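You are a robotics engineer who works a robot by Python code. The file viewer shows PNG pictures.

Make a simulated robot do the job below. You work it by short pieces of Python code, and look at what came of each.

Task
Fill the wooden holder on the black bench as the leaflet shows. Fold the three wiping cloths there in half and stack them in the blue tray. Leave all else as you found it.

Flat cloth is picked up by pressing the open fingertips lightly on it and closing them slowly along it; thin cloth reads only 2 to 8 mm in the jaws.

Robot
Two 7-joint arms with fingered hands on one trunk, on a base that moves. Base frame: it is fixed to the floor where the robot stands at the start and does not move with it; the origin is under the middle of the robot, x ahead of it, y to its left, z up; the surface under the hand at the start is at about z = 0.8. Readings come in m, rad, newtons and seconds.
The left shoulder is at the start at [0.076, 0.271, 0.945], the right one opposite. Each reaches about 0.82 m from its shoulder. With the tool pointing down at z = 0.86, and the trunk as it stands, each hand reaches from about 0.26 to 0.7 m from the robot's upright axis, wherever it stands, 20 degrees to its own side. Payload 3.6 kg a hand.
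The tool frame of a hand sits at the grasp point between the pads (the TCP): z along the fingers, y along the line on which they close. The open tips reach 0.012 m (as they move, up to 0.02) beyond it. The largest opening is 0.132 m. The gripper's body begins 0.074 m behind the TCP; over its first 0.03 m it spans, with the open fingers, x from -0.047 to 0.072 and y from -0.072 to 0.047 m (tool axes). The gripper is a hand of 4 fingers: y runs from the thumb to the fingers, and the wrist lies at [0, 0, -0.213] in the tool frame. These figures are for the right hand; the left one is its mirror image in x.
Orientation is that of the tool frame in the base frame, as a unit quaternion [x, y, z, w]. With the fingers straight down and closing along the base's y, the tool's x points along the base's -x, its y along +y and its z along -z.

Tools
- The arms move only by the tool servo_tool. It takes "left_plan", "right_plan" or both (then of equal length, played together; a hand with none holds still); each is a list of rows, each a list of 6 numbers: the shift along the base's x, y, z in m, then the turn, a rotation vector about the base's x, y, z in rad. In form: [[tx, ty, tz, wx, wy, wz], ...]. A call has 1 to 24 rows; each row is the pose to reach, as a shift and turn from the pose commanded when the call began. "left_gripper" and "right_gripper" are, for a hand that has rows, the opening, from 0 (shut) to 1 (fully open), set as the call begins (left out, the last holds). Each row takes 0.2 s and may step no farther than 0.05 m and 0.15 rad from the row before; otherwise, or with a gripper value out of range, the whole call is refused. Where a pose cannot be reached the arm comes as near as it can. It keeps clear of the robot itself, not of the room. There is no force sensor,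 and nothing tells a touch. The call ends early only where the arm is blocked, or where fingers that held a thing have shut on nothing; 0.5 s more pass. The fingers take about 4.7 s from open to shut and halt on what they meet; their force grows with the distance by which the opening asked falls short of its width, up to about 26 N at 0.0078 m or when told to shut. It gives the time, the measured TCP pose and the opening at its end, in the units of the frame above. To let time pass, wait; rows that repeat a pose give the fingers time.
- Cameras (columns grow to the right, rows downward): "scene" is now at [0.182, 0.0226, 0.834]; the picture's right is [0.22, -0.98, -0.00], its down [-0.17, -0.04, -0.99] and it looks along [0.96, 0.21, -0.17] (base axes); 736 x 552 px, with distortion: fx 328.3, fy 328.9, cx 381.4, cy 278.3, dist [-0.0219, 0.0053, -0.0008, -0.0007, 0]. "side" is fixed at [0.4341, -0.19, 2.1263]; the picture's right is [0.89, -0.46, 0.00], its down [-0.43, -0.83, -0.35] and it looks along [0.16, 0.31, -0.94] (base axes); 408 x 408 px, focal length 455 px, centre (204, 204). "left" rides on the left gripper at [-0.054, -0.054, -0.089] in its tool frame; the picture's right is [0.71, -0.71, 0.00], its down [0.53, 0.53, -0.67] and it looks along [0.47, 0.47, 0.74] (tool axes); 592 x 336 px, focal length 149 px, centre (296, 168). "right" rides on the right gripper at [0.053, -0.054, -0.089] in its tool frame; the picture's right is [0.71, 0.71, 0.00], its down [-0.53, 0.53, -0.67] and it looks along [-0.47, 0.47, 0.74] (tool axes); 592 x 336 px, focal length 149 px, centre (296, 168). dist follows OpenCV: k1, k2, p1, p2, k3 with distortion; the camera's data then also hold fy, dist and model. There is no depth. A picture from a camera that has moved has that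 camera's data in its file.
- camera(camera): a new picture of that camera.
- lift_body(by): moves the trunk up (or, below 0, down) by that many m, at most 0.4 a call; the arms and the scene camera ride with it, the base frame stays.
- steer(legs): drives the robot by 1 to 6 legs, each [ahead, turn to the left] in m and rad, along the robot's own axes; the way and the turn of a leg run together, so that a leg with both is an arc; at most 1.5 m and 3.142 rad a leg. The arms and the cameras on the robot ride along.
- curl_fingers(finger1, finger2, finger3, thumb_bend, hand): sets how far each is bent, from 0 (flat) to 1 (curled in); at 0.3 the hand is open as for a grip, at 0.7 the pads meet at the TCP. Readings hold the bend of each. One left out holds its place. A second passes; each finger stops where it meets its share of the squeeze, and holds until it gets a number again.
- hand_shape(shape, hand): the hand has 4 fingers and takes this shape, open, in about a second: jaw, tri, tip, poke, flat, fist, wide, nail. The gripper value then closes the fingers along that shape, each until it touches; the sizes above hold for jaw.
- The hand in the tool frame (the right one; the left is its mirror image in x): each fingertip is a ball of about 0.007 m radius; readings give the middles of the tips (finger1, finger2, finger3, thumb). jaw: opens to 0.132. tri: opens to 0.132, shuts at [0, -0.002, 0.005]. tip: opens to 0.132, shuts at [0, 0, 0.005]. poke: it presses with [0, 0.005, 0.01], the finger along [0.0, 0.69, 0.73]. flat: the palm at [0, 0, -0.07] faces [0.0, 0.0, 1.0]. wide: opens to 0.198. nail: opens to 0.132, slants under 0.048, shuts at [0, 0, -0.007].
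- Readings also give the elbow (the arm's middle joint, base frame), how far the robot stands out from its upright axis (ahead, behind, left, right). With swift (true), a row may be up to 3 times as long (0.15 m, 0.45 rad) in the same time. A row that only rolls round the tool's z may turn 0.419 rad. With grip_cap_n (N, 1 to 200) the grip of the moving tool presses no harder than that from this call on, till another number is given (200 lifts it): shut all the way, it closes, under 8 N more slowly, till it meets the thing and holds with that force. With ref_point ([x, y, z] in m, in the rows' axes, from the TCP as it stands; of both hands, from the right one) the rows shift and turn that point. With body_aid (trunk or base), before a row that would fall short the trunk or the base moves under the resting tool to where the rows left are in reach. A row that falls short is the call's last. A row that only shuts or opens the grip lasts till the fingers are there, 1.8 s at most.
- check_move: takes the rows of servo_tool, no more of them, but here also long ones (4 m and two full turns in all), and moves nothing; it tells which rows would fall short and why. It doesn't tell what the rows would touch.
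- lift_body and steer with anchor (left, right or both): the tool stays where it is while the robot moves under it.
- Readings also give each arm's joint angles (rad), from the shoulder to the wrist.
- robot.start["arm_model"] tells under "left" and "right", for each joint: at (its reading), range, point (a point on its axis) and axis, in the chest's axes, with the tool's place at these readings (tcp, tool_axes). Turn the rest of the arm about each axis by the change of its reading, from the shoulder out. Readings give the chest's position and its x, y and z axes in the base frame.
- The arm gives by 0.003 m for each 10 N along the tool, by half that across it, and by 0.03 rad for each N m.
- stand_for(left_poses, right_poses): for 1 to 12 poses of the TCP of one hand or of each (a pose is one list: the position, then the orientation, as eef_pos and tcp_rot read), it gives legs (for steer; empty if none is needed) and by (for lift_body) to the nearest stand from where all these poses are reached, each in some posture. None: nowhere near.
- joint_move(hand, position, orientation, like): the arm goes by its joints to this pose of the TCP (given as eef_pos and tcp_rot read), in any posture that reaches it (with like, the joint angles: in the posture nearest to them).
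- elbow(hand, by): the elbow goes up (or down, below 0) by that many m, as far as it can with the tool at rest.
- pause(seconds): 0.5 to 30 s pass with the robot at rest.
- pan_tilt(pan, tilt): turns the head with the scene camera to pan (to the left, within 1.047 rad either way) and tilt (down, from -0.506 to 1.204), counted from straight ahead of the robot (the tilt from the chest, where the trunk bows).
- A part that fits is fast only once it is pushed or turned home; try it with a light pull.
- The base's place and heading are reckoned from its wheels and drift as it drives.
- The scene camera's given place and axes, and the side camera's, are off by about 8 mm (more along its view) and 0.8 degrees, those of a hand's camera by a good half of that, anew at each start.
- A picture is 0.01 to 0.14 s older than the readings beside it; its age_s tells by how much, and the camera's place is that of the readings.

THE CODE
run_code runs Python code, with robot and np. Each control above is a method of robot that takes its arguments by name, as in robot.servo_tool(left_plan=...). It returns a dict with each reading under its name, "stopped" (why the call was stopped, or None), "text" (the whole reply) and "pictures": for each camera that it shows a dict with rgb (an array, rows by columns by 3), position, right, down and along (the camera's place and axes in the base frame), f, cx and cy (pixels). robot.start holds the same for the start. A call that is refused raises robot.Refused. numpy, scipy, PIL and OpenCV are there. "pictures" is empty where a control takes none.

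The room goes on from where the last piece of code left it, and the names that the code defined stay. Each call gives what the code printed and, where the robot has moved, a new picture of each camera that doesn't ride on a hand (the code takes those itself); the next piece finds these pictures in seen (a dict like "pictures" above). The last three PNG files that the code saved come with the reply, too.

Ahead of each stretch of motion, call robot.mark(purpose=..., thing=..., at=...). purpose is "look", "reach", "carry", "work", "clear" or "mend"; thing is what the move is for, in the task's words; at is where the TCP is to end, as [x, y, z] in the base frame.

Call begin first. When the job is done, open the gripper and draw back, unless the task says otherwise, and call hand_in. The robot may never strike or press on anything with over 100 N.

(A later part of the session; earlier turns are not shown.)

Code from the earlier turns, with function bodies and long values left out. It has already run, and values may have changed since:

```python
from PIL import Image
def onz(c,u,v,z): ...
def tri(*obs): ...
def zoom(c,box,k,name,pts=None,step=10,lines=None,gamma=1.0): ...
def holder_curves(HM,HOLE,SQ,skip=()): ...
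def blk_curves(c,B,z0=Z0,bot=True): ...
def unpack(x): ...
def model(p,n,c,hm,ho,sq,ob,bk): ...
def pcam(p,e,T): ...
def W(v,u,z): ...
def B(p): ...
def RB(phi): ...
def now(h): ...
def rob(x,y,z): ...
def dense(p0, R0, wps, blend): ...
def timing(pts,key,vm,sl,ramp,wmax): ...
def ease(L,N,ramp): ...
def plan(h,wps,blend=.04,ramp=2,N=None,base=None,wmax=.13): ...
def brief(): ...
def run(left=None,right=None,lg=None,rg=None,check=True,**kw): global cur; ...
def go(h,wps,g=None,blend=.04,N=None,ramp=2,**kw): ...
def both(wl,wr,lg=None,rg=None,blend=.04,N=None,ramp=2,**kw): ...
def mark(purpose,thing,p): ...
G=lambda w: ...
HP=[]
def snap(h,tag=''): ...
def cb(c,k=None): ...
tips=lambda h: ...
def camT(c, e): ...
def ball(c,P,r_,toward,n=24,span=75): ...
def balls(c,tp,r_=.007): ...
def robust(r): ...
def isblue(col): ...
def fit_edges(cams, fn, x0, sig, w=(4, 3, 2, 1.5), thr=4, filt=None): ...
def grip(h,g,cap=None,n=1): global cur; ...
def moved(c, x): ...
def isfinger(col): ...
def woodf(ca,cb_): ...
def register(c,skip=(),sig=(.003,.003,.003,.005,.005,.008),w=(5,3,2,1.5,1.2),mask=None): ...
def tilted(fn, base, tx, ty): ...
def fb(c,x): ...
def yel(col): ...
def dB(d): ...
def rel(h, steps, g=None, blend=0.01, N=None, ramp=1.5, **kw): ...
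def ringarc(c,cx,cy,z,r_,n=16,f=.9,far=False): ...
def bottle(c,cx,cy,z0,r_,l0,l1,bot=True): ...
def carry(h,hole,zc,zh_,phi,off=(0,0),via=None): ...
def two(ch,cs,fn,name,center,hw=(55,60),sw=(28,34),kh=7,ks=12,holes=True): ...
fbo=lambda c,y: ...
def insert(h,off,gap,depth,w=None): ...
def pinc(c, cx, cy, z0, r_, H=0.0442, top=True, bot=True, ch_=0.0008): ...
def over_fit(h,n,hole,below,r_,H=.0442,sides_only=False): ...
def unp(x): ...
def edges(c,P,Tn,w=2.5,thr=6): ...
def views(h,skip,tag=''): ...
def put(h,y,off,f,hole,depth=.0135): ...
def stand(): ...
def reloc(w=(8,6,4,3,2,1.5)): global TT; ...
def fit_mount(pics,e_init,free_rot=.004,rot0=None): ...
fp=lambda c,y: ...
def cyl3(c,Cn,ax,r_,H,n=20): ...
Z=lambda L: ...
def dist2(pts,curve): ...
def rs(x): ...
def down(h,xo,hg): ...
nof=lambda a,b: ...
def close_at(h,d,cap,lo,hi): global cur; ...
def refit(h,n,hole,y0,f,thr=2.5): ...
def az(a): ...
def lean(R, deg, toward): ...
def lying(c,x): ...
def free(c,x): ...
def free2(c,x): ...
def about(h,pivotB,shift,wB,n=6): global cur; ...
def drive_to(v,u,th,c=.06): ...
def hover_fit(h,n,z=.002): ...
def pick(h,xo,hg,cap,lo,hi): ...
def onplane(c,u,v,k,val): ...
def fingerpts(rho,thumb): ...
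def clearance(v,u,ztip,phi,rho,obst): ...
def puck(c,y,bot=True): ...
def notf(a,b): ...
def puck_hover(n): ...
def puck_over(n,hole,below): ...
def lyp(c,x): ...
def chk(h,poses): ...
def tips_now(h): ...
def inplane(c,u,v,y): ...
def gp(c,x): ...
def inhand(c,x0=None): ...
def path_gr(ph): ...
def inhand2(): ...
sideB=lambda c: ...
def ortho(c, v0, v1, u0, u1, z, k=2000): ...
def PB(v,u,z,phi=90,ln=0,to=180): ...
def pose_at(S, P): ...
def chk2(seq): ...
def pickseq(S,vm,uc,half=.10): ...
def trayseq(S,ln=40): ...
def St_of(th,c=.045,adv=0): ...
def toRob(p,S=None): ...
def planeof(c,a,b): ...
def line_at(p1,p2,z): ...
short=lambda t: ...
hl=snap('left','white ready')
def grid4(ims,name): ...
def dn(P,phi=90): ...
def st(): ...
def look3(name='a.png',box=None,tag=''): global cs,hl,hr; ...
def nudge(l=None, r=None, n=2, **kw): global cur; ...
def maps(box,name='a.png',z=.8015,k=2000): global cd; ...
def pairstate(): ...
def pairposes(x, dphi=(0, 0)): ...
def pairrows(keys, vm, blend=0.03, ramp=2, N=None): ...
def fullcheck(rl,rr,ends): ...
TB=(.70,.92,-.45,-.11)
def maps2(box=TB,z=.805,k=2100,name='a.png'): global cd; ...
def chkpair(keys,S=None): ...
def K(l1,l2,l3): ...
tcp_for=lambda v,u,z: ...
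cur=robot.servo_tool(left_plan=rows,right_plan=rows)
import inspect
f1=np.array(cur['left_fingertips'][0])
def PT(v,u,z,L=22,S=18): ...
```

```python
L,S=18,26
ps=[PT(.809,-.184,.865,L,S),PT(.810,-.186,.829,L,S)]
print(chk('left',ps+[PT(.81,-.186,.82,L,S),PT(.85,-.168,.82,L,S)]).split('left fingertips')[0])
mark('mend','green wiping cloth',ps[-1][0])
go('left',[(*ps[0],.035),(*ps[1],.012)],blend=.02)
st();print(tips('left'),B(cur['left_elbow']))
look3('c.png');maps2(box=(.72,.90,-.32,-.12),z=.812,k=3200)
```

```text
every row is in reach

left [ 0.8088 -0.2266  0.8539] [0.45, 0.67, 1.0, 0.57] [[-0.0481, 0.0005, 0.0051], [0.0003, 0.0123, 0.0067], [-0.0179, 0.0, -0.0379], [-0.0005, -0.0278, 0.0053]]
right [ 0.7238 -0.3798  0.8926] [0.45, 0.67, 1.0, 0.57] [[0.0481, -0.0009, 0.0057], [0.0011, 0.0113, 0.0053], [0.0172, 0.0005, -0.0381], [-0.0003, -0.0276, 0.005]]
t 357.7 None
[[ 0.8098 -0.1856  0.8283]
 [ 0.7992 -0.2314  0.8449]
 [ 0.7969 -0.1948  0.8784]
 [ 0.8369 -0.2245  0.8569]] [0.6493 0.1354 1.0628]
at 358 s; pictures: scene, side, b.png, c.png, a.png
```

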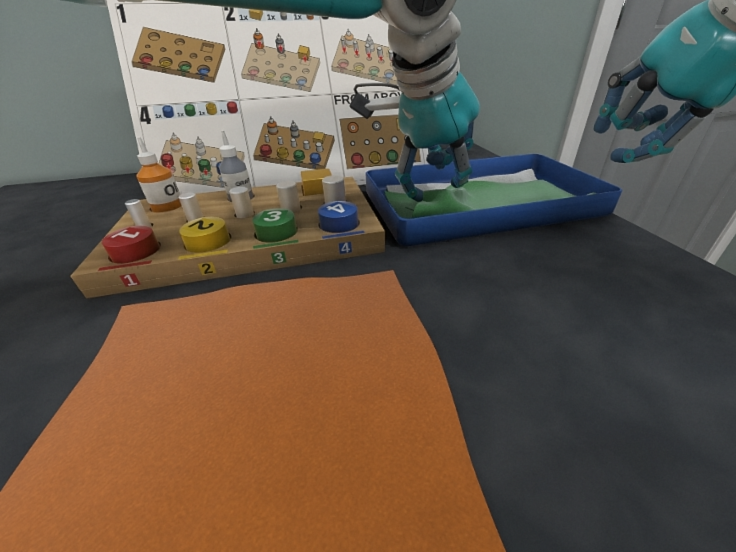

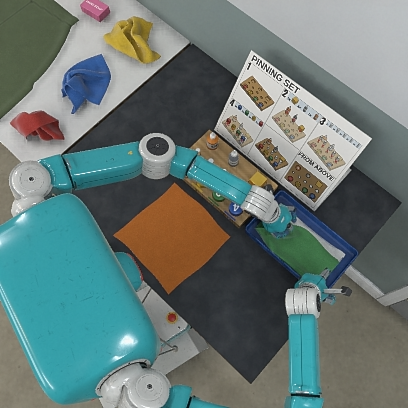

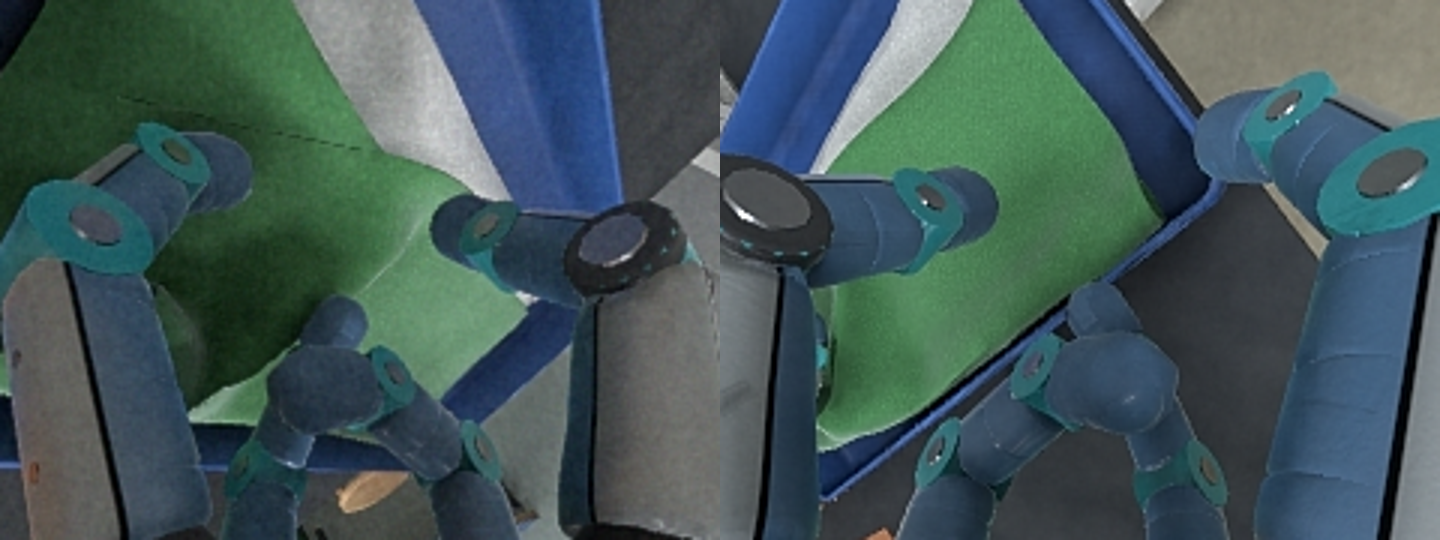

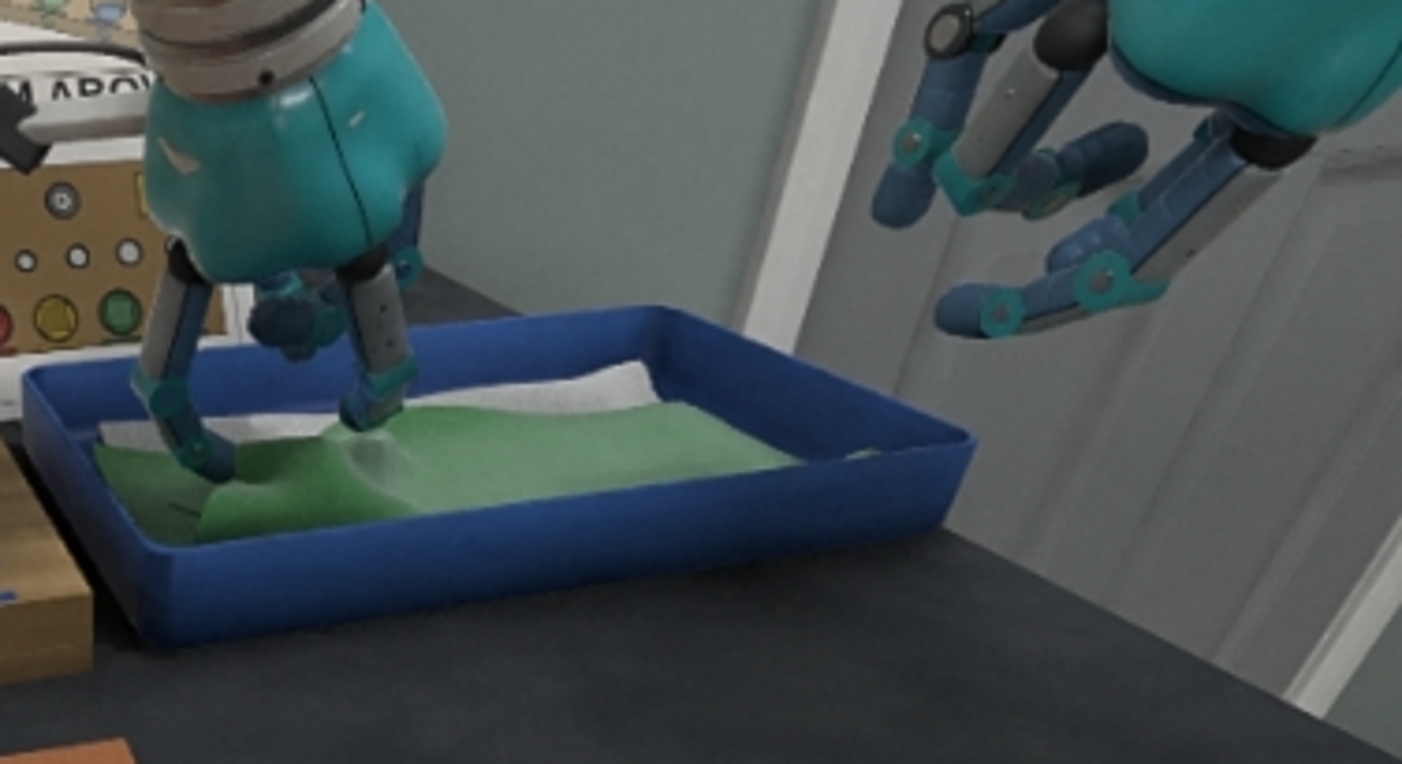

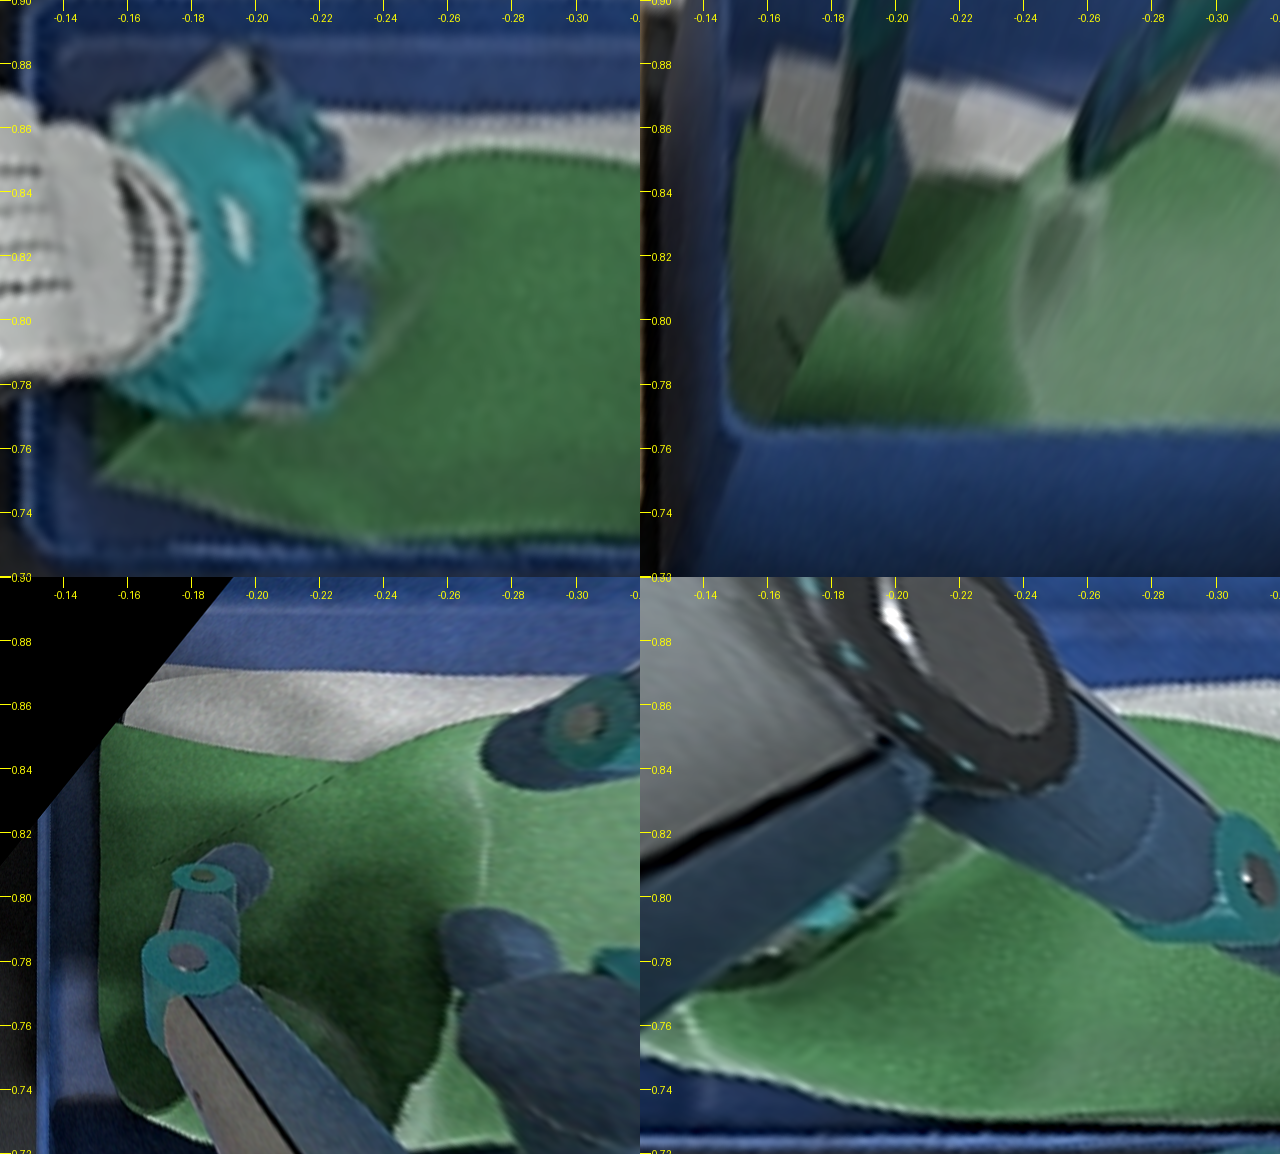

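```python
nudge(l=(-.0015,-.0015,-.0075),n=3)
st();print(tips('left')[0])
look3('c.png')
```

```text
left [ 0.8065 -0.2282  0.8465] [0.45, 0.67, 1.0, 0.57] [[-0.0481, 0.0005, 0.0051], [0.0003, 0.0123, 0.0067], [-0.0179, 0.0, -0.0379], [-0.0005, -0.0278, 0.0053]]
right [ 0.7238 -0.3798  0.8926] [0.45, 0.67, 1.0, 0.57] [[0.0481, -0.0009, 0.0057], [0.0011, 0.0113, 0.0053], [0.0172, 0.0005, -0.0381], [-0.0003, -0.0276, 0.005]]
t 358.8 None
[ 0.8074 -0.1871  0.821 ]
at 359 s; pictures: scene, side, b.png, c.png
```

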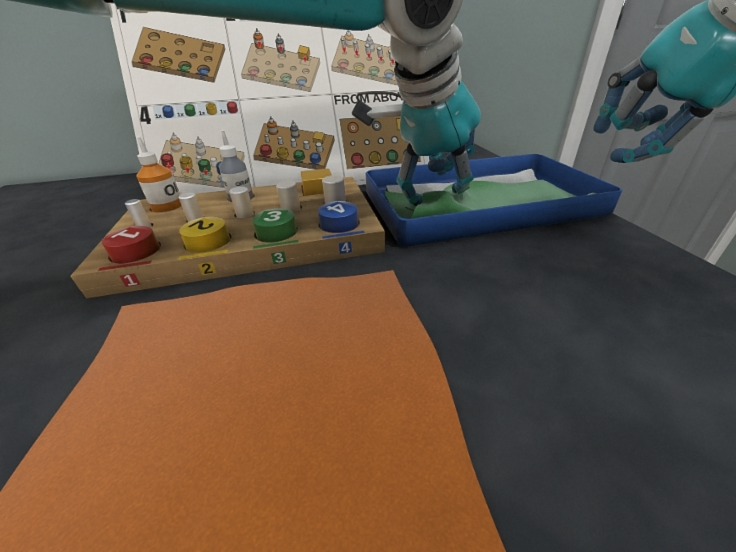

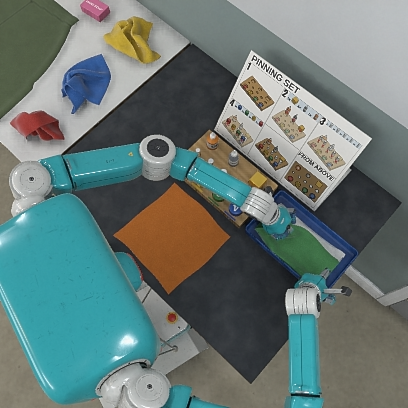

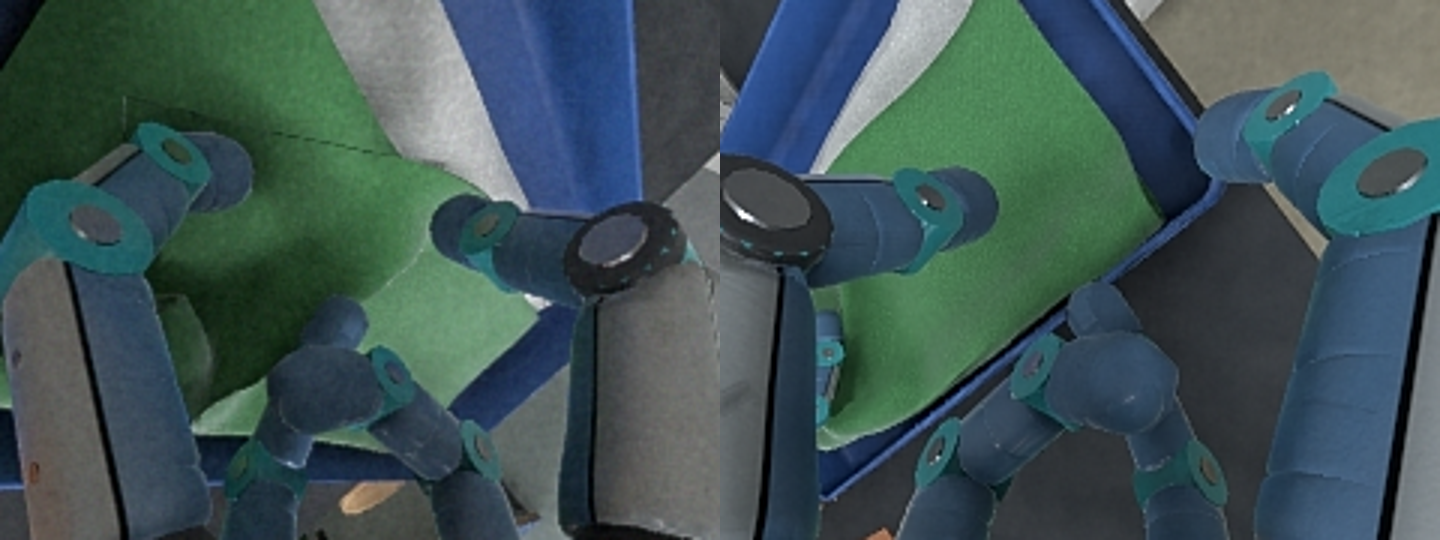

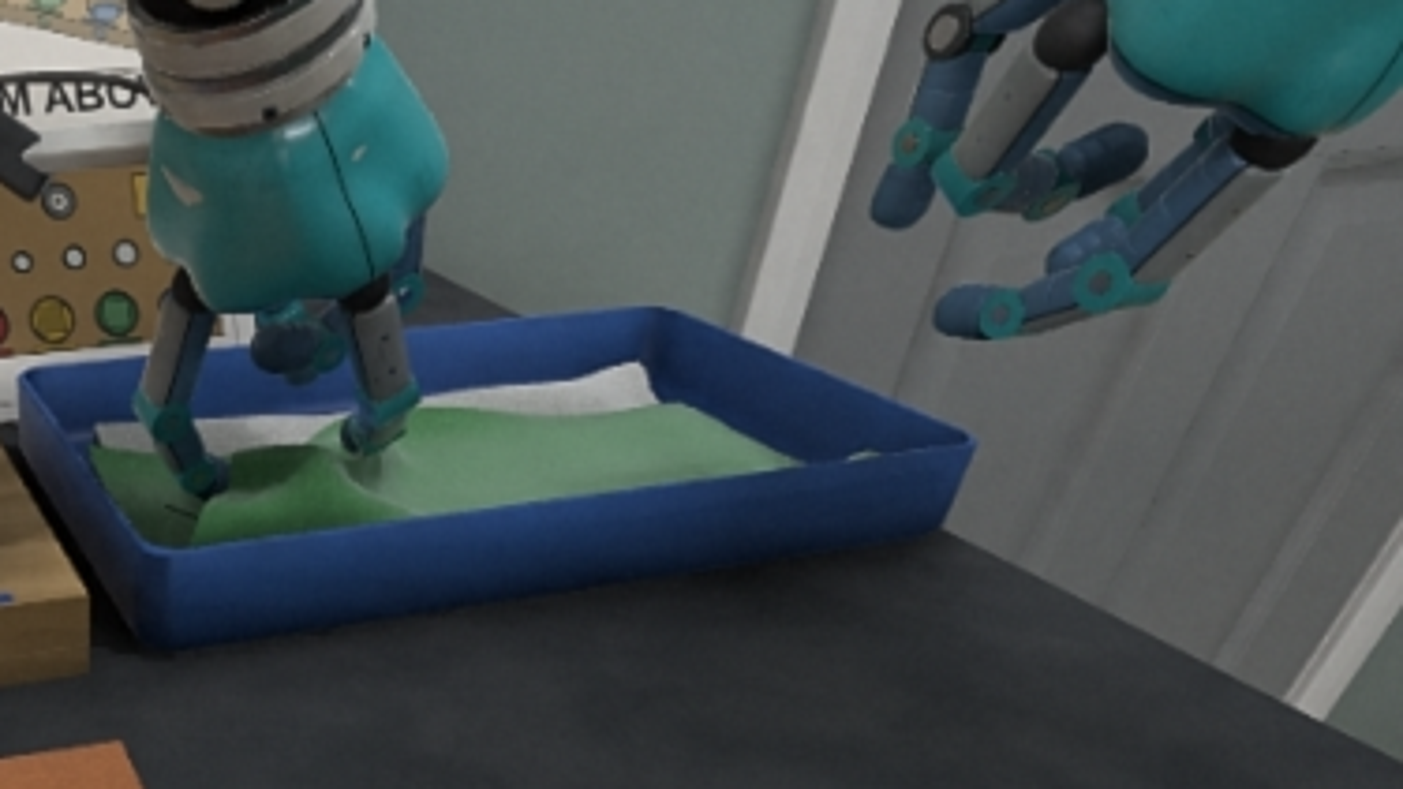

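```python
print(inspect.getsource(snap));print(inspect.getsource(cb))
try: print(list(SN.keys())[-6:])
except Exception as e: print(e)
for z in(.806,.809,.812,.815,.818): print(z,onz(cb(hl),176+123.5/3-.5,60+96.5/3-.5,z))
```

```text
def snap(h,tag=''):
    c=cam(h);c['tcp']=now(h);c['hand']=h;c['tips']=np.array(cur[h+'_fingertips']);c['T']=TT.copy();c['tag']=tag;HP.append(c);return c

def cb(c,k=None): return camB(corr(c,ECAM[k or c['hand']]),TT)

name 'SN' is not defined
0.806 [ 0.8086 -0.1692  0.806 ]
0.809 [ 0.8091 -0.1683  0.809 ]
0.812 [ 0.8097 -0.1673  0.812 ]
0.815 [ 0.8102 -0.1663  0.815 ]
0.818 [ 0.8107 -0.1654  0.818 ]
at 359 s; pictures: none, as the robot has not moved
```

```python
Ls=[c for c in HP if c['hand']=='left'][-3:]
ims=[np.array(zoom(c,b,10,None,step=10)) for c,b in zip(Ls,[(285,68,335,118),(195,70,245,120),(195,70,245,120)])]
Image.fromarray(np.concatenate(ims,1)).save('a.png')
print([B(c['tcp'][0]) for c in Ls])
```

```text
[array([ 0.7243, -0.1773,  0.8966]), array([ 0.8088, -0.2266,  0.8539]), array([ 0.8065, -0.2282,  0.8465])]
at 359 s; pictures: a.png
```

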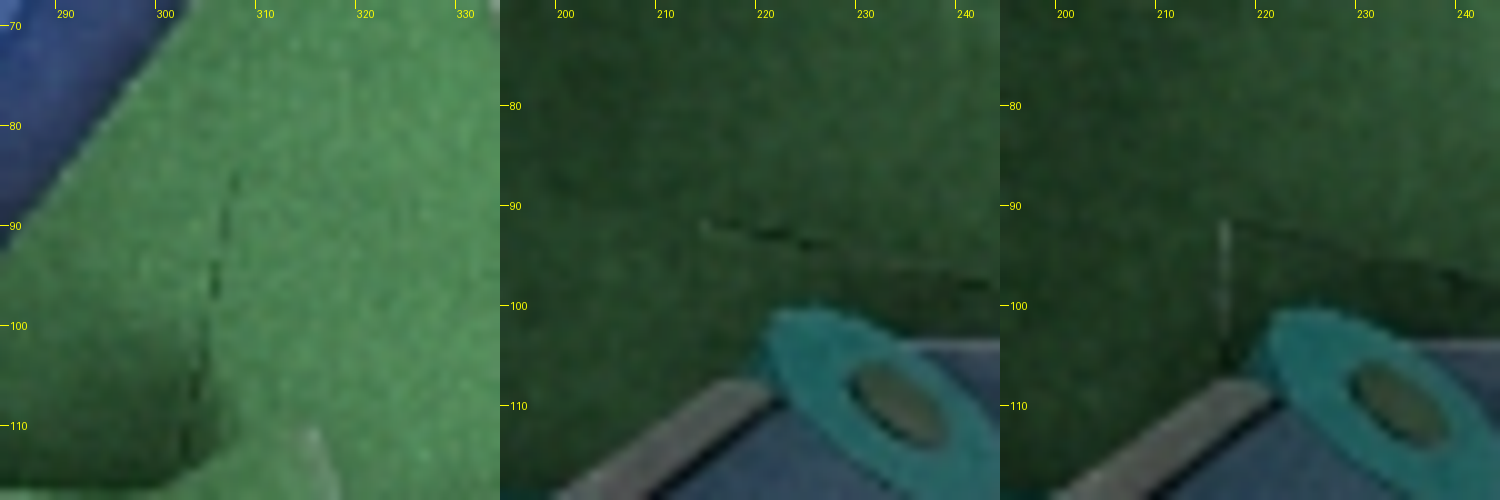

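```python
print(tri((cb(Ls[0]),308.3,83.5),(cb(Ls[1]),214.7,91.6)))
print(tri((cb(Ls[0]),308.3,83.5),(cb(Ls[2]),216.8,91.5)))
for z in (.806,.809,.812,.815): print(z,onz(cb(Ls[0]),308.3,83.5,z),onz(cb(Ls[1]),214.7,91.6,z),onz(cb(Ls[2]),216.8,91.5,z))
```

```text
(array([ 0.8103, -0.1652,  0.8166]), [0.0007, 0.0007])
(array([ 0.8105, -0.1653,  0.8163]), [0.0006, 0.0006])
0.806 [ 0.8154 -0.1671  0.806 ] [ 0.8084 -0.1693  0.806 ] [ 0.8087 -0.1693  0.806 ]
0.809 [ 0.8139 -0.1664  0.809 ] [ 0.8089 -0.1684  0.809 ] [ 0.8092 -0.1683  0.809 ]
0.812 [ 0.8124 -0.1657  0.812 ] [ 0.8095 -0.1674  0.812 ] [ 0.8098 -0.1673  0.812 ]
0.815 [ 0.8109 -0.1649  0.815 ] [ 0.81   -0.1665  0.815 ] [ 0.8103 -0.1663  0.815 ]
at 359 s; pictures: none, as the robot has not moved
```

```python
rows=[(0,0,-.001),(0,0,-.002),(.002,.001,-.002),(.007,.0035,-.002),(.012,.006,-.002),(.017,.0085,-.002),(.020,.010,-.002)]
mark('mend','green wiping cloth',now('left')[0]+dB(rows[-1]))
cur=robot.servo_tool(left_plan=[[*map(float,dB(d)),0,0,0] for d in rows])
st();print(tips('left')[0])
look3('c.png');maps2(box=(.72,.90,-.32,-.12),z=.812,k=3200)
```

```text
left [ 0.8274 -0.218   0.845 ] [0.46, 0.67, 1.0, 0.57] [[-0.0471, 0.0004, 0.0052], [0.0003, 0.0123, 0.0067], [-0.0179, 0.0, -0.0379], [-0.0005, -0.0278, 0.0053]]
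right [ 0.7239 -0.3797  0.8925] [0.45, 0.67, 1.0, 0.57] [[0.0481, -0.0009, 0.0057], [0.0011, 0.0113, 0.0053], [0.0172, 0.0005, -0.0381], [-0.0003, -0.0276, 0.005]]
t 360.7 None
[ 0.8283 -0.1778  0.8199]
at 361 s; pictures: scene, side, b.png, c.png, a.png
```

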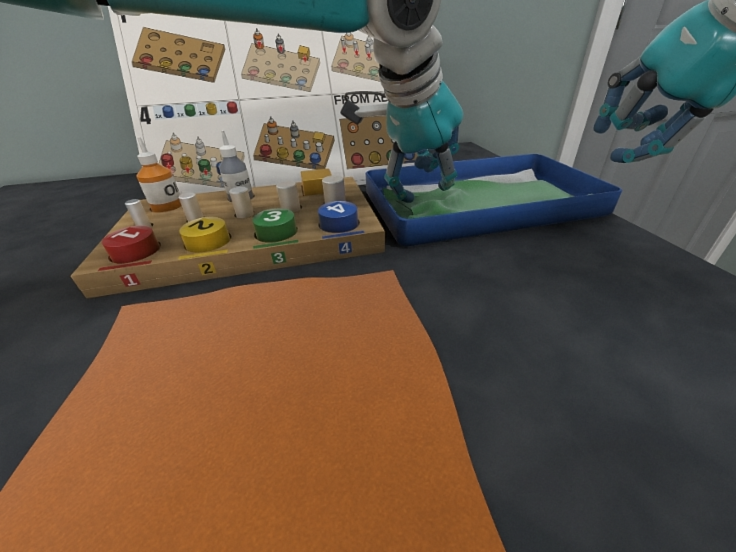

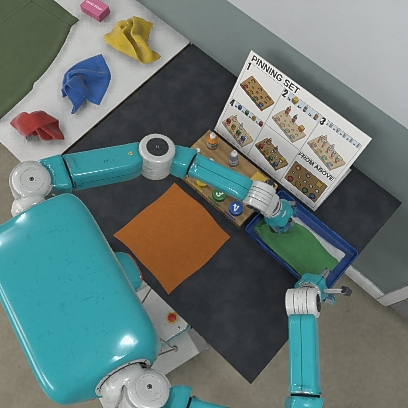

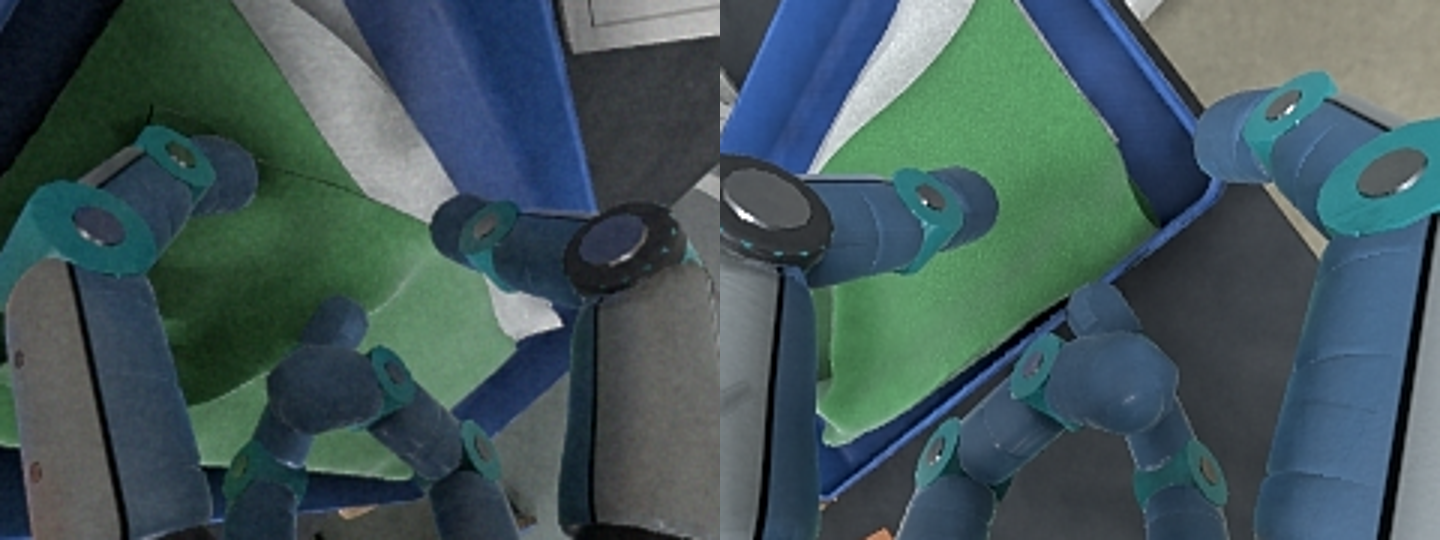

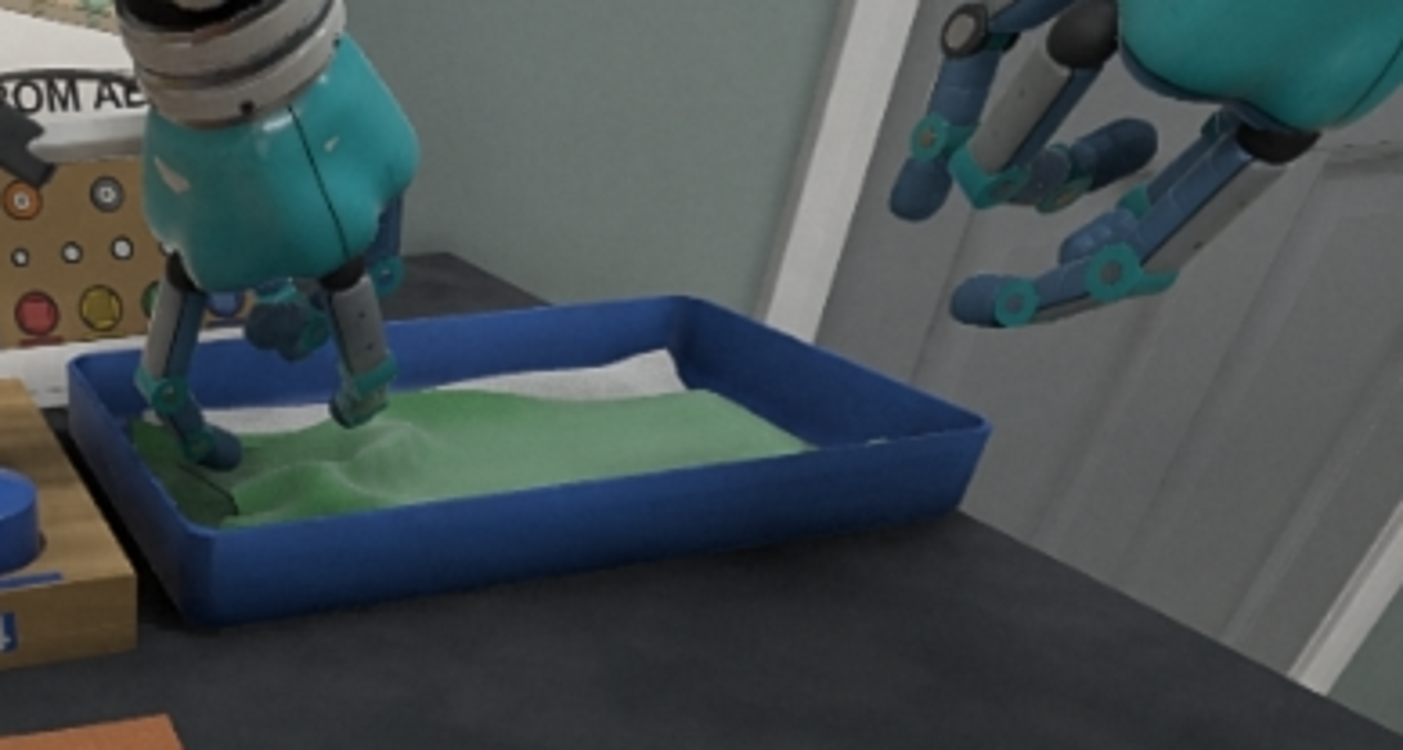

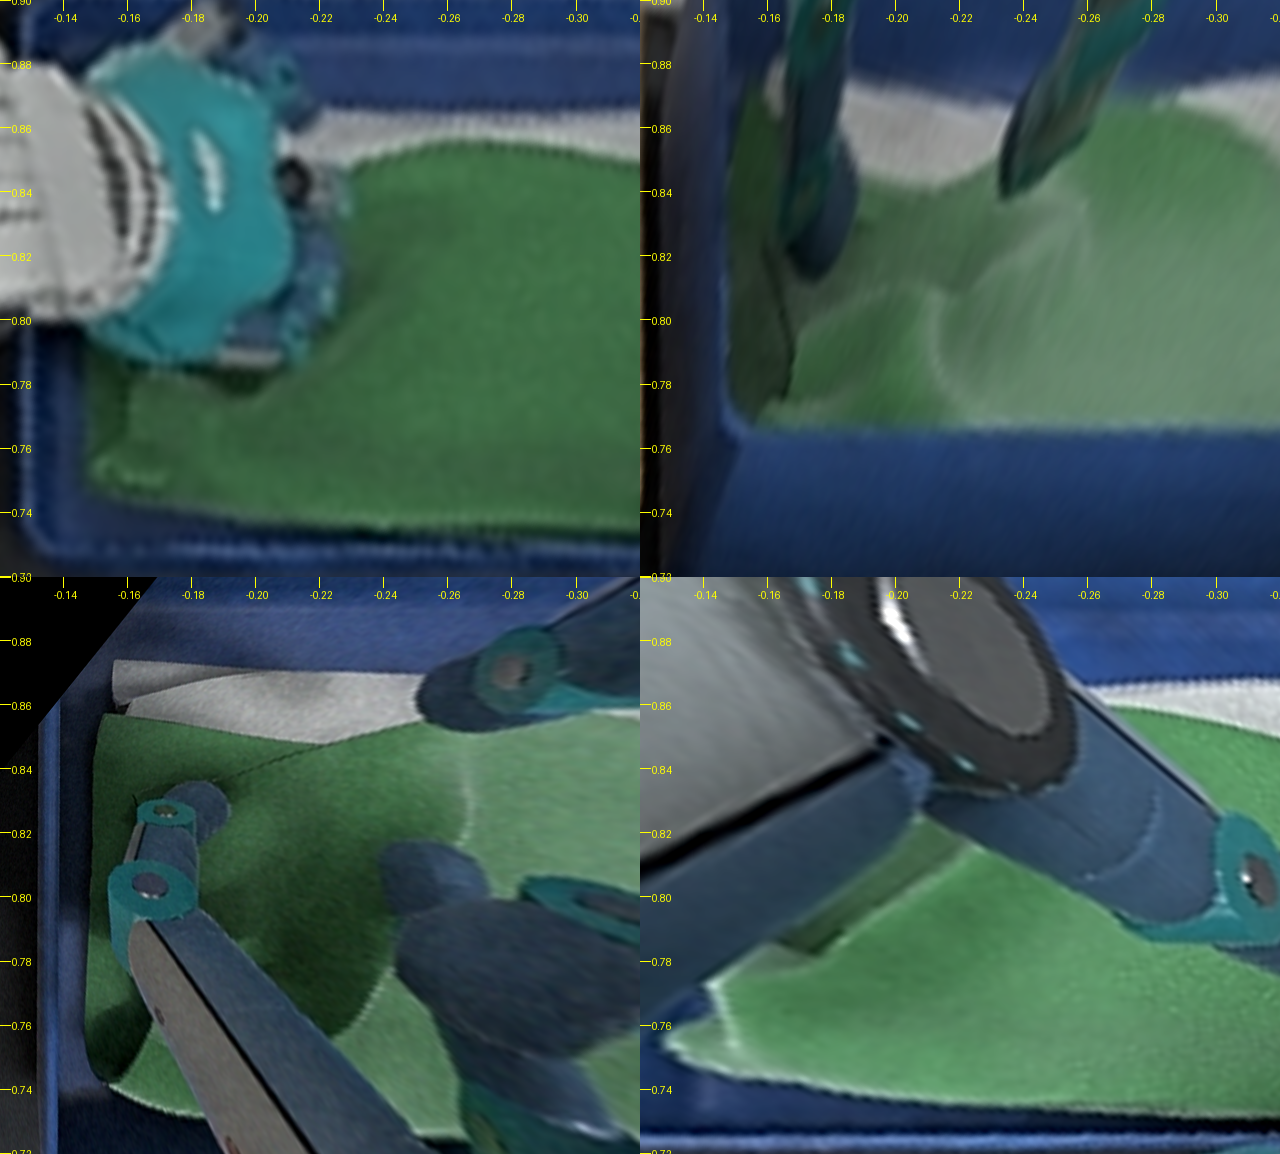

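```python
st()
rows=[(.002,.0003,0),(.007,.0015,0),(.012,.003,0),(.017,.004,0),(.022,.005,0),(.025,.0055,0)]
mark('mend','green wiping cloth',now('left')[0]+dB(rows[-1]))
cur=robot.servo_tool(left_plan=[[*map(float,dB(d)),0,0,0] for d in rows])
st();print(tips('left')[0])
look3('c.png');maps2(box=(.72,.90,-.32,-.12),z=.812,k=3200)
```

```text
left [ 0.8274 -0.218   0.845 ] [0.46, 0.67, 1.0, 0.57] [[-0.0471, 0.0004, 0.0052], [0.0003, 0.0123, 0.0067], [-0.0179, 0.0, -0.0379], [-0.0005, -0.0278, 0.0053]]
right [ 0.7239 -0.3797  0.8925] [0.45, 0.67, 1.0, 0.57] [[0.0481, -0.0009, 0.0057], [0.0011, 0.0113, 0.0053], [0.0172, 0.0005, -0.0381], [-0.0003, -0.0276, 0.005]]
t 360.7 None
left [ 0.8512 -0.2133  0.8451] [0.46, 0.67, 1.0, 0.57] [[-0.0464, 0.0005, 0.0049], [0.0003, 0.0123, 0.0067], [-0.0179, 0.0, -0.0379], [-0.0005, -0.0278, 0.0053]]
right [ 0.7237 -0.3797  0.8927] [0.45, 0.67, 1.0, 0.57] [[0.0481, -0.0009, 0.0057], [0.0011, 0.0113, 0.0053], [0.0172, 0.0005, -0.0381], [-0.0003, -0.0276, 0.005]]
t 362.4 None
[ 0.852  -0.1737  0.8205]
at 363 s; pictures: scene, side, b.png, c.png, a.png
```

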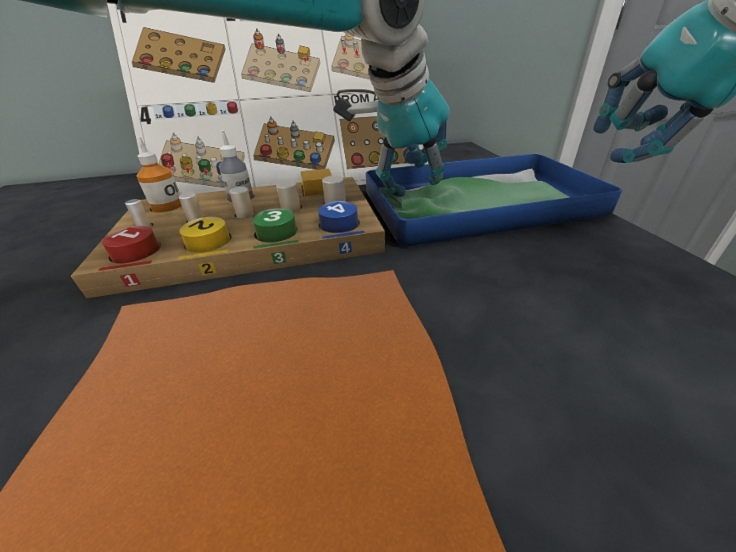

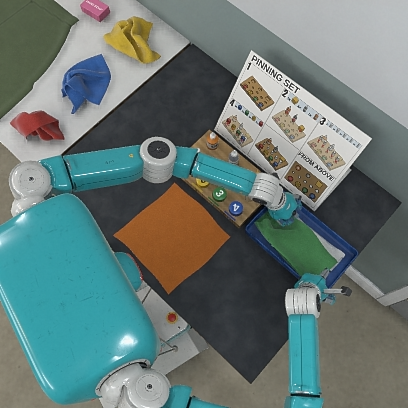

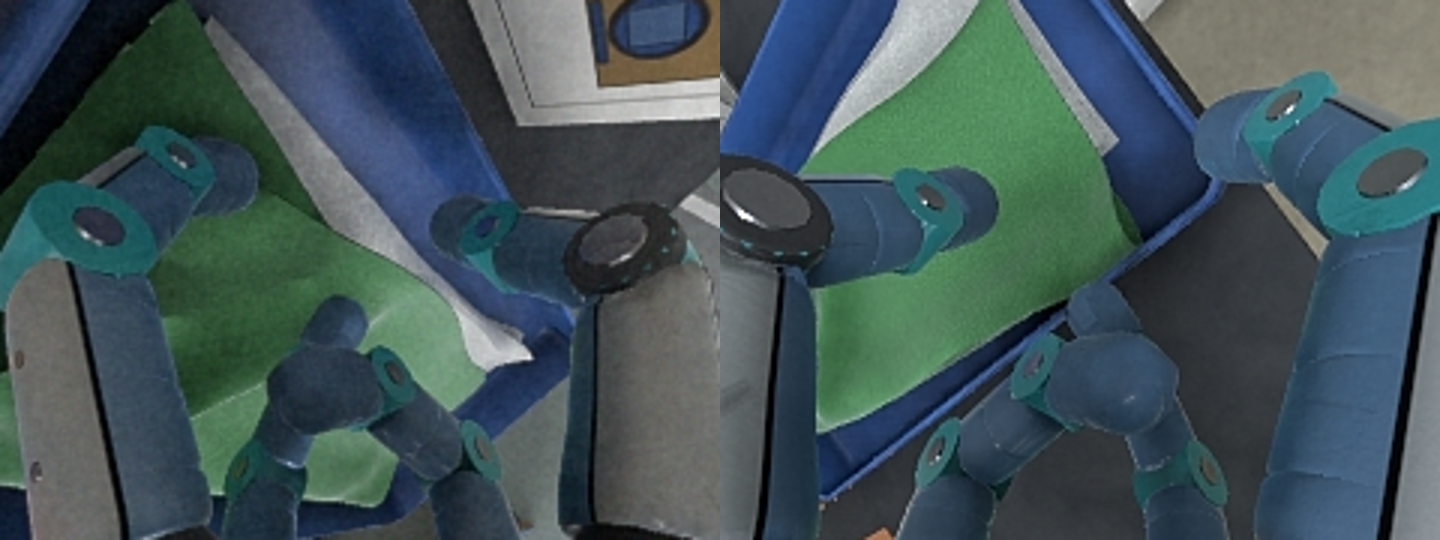

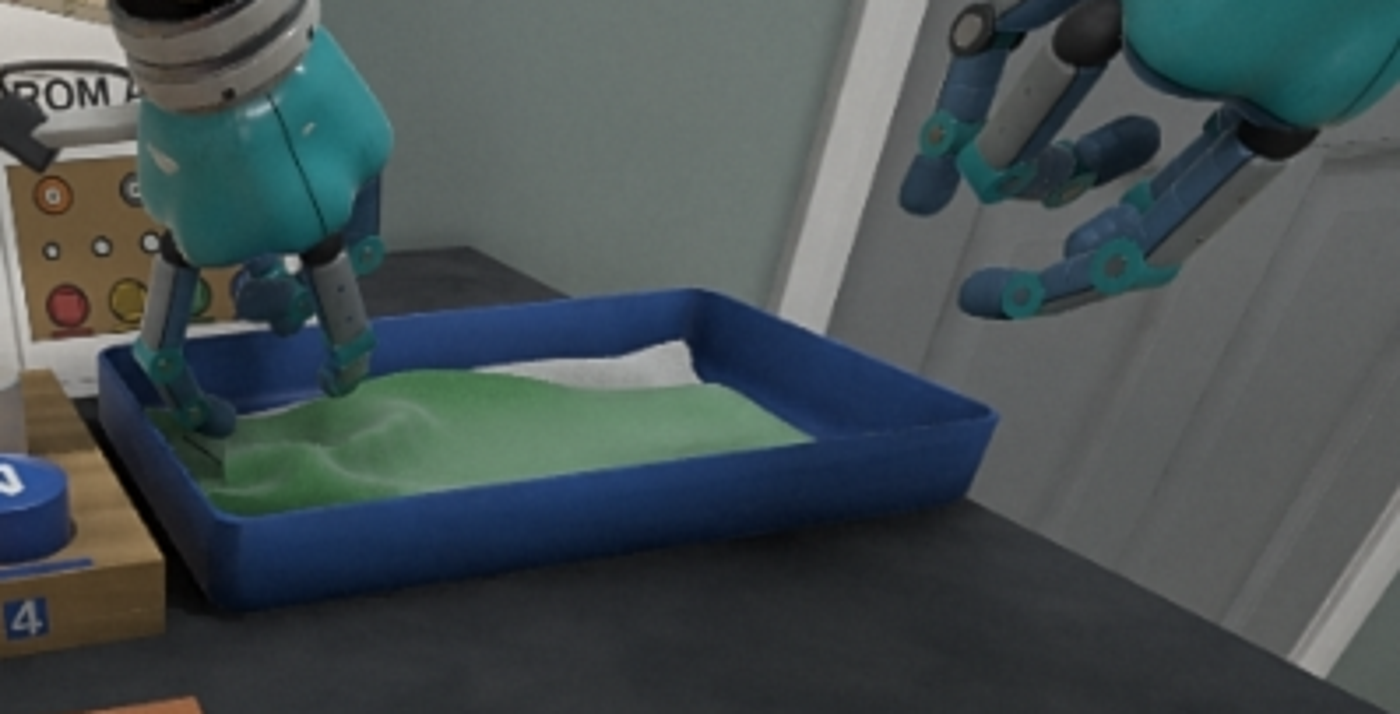

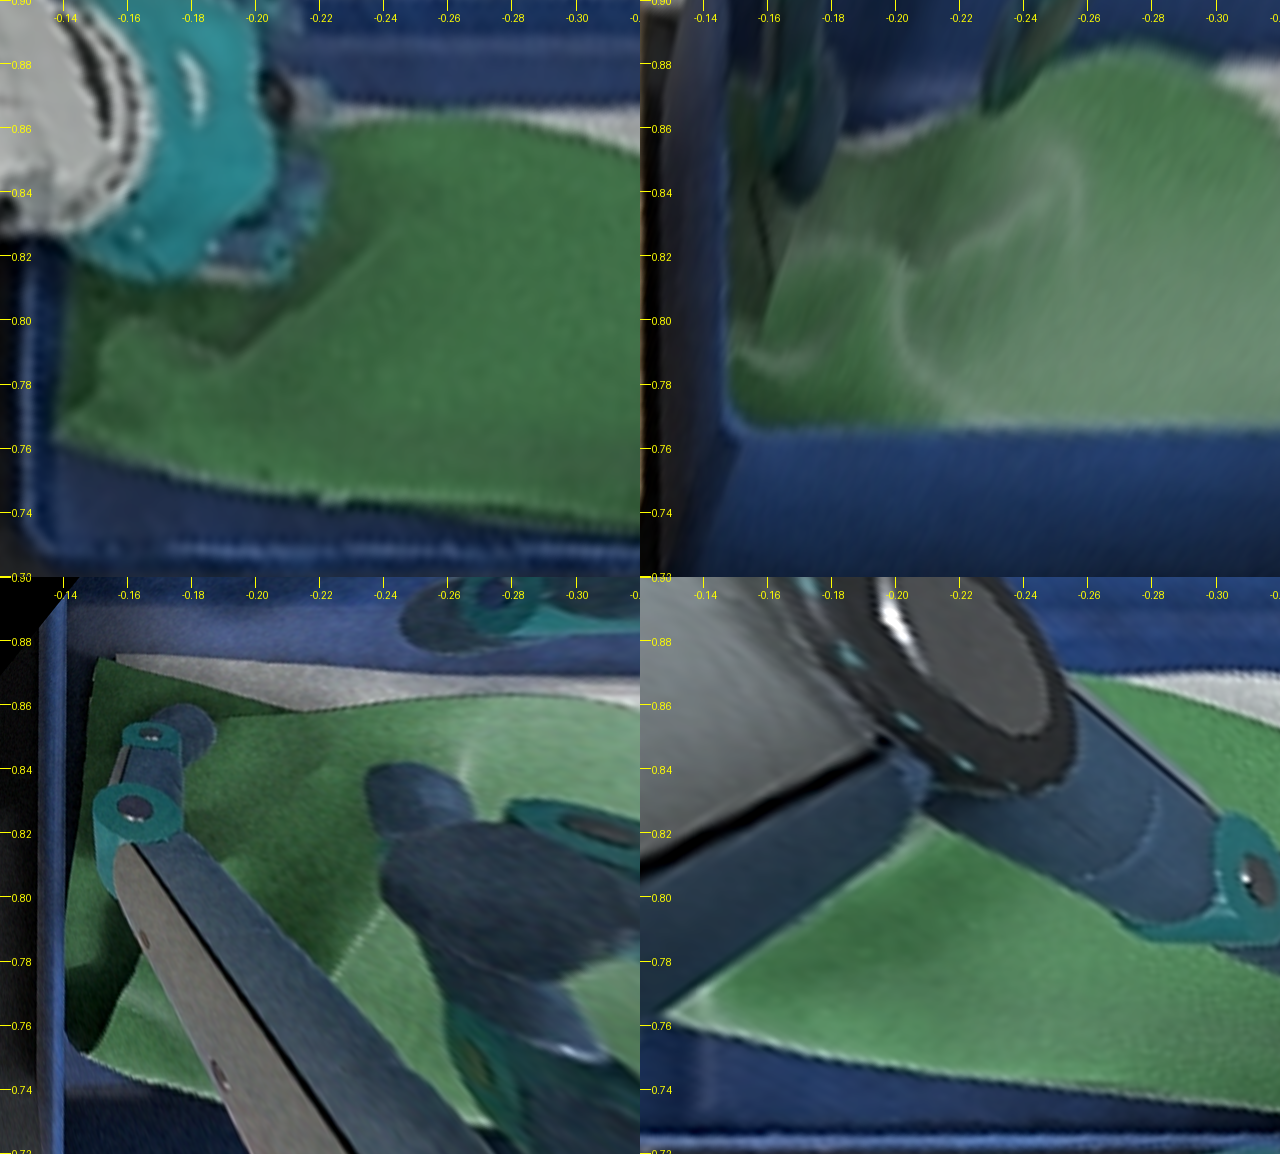

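```python
rows=[(0,0,.004),(-.002,-.0005,.011),(-.008,-.002,.016),(-.015,-.003,.017),(-.019,-.004,.016)]
mark('mend','green wiping cloth',now('left')[0]+dB(rows[-1]))
cur=robot.servo_tool(left_plan=[[*map(float,dB(d)),0,0,0] for d in rows])
st();print(tips('left')[0])
look3('c.png');maps2(box=(.72,.90,-.32,-.12),z=.814,k=3200)
zoom(hl,(130,20,400,260),5,'b.png',step=20)
```

```text
left [ 0.8328 -0.2171  0.86  ] [0.45, 0.67, 1.0, 0.57] [[-0.0479, 0.0002, 0.005], [0.0003, 0.0123, 0.0067], [-0.0179, 0.0, -0.0379], [-0.0005, -0.0278, 0.0053]]
right [ 0.7238 -0.3798  0.8925] [0.45, 0.67, 1.0, 0.57] [[0.0481, -0.0009, 0.0057], [0.0011, 0.0113, 0.0053], [0.0172, 0.0005, -0.0381], [-0.0003, -0.0276, 0.005]]
t 364.0 None
[ 0.8338 -0.1762  0.8347]
at 364 s; pictures: scene, side, c.png, a.png, b.png
```

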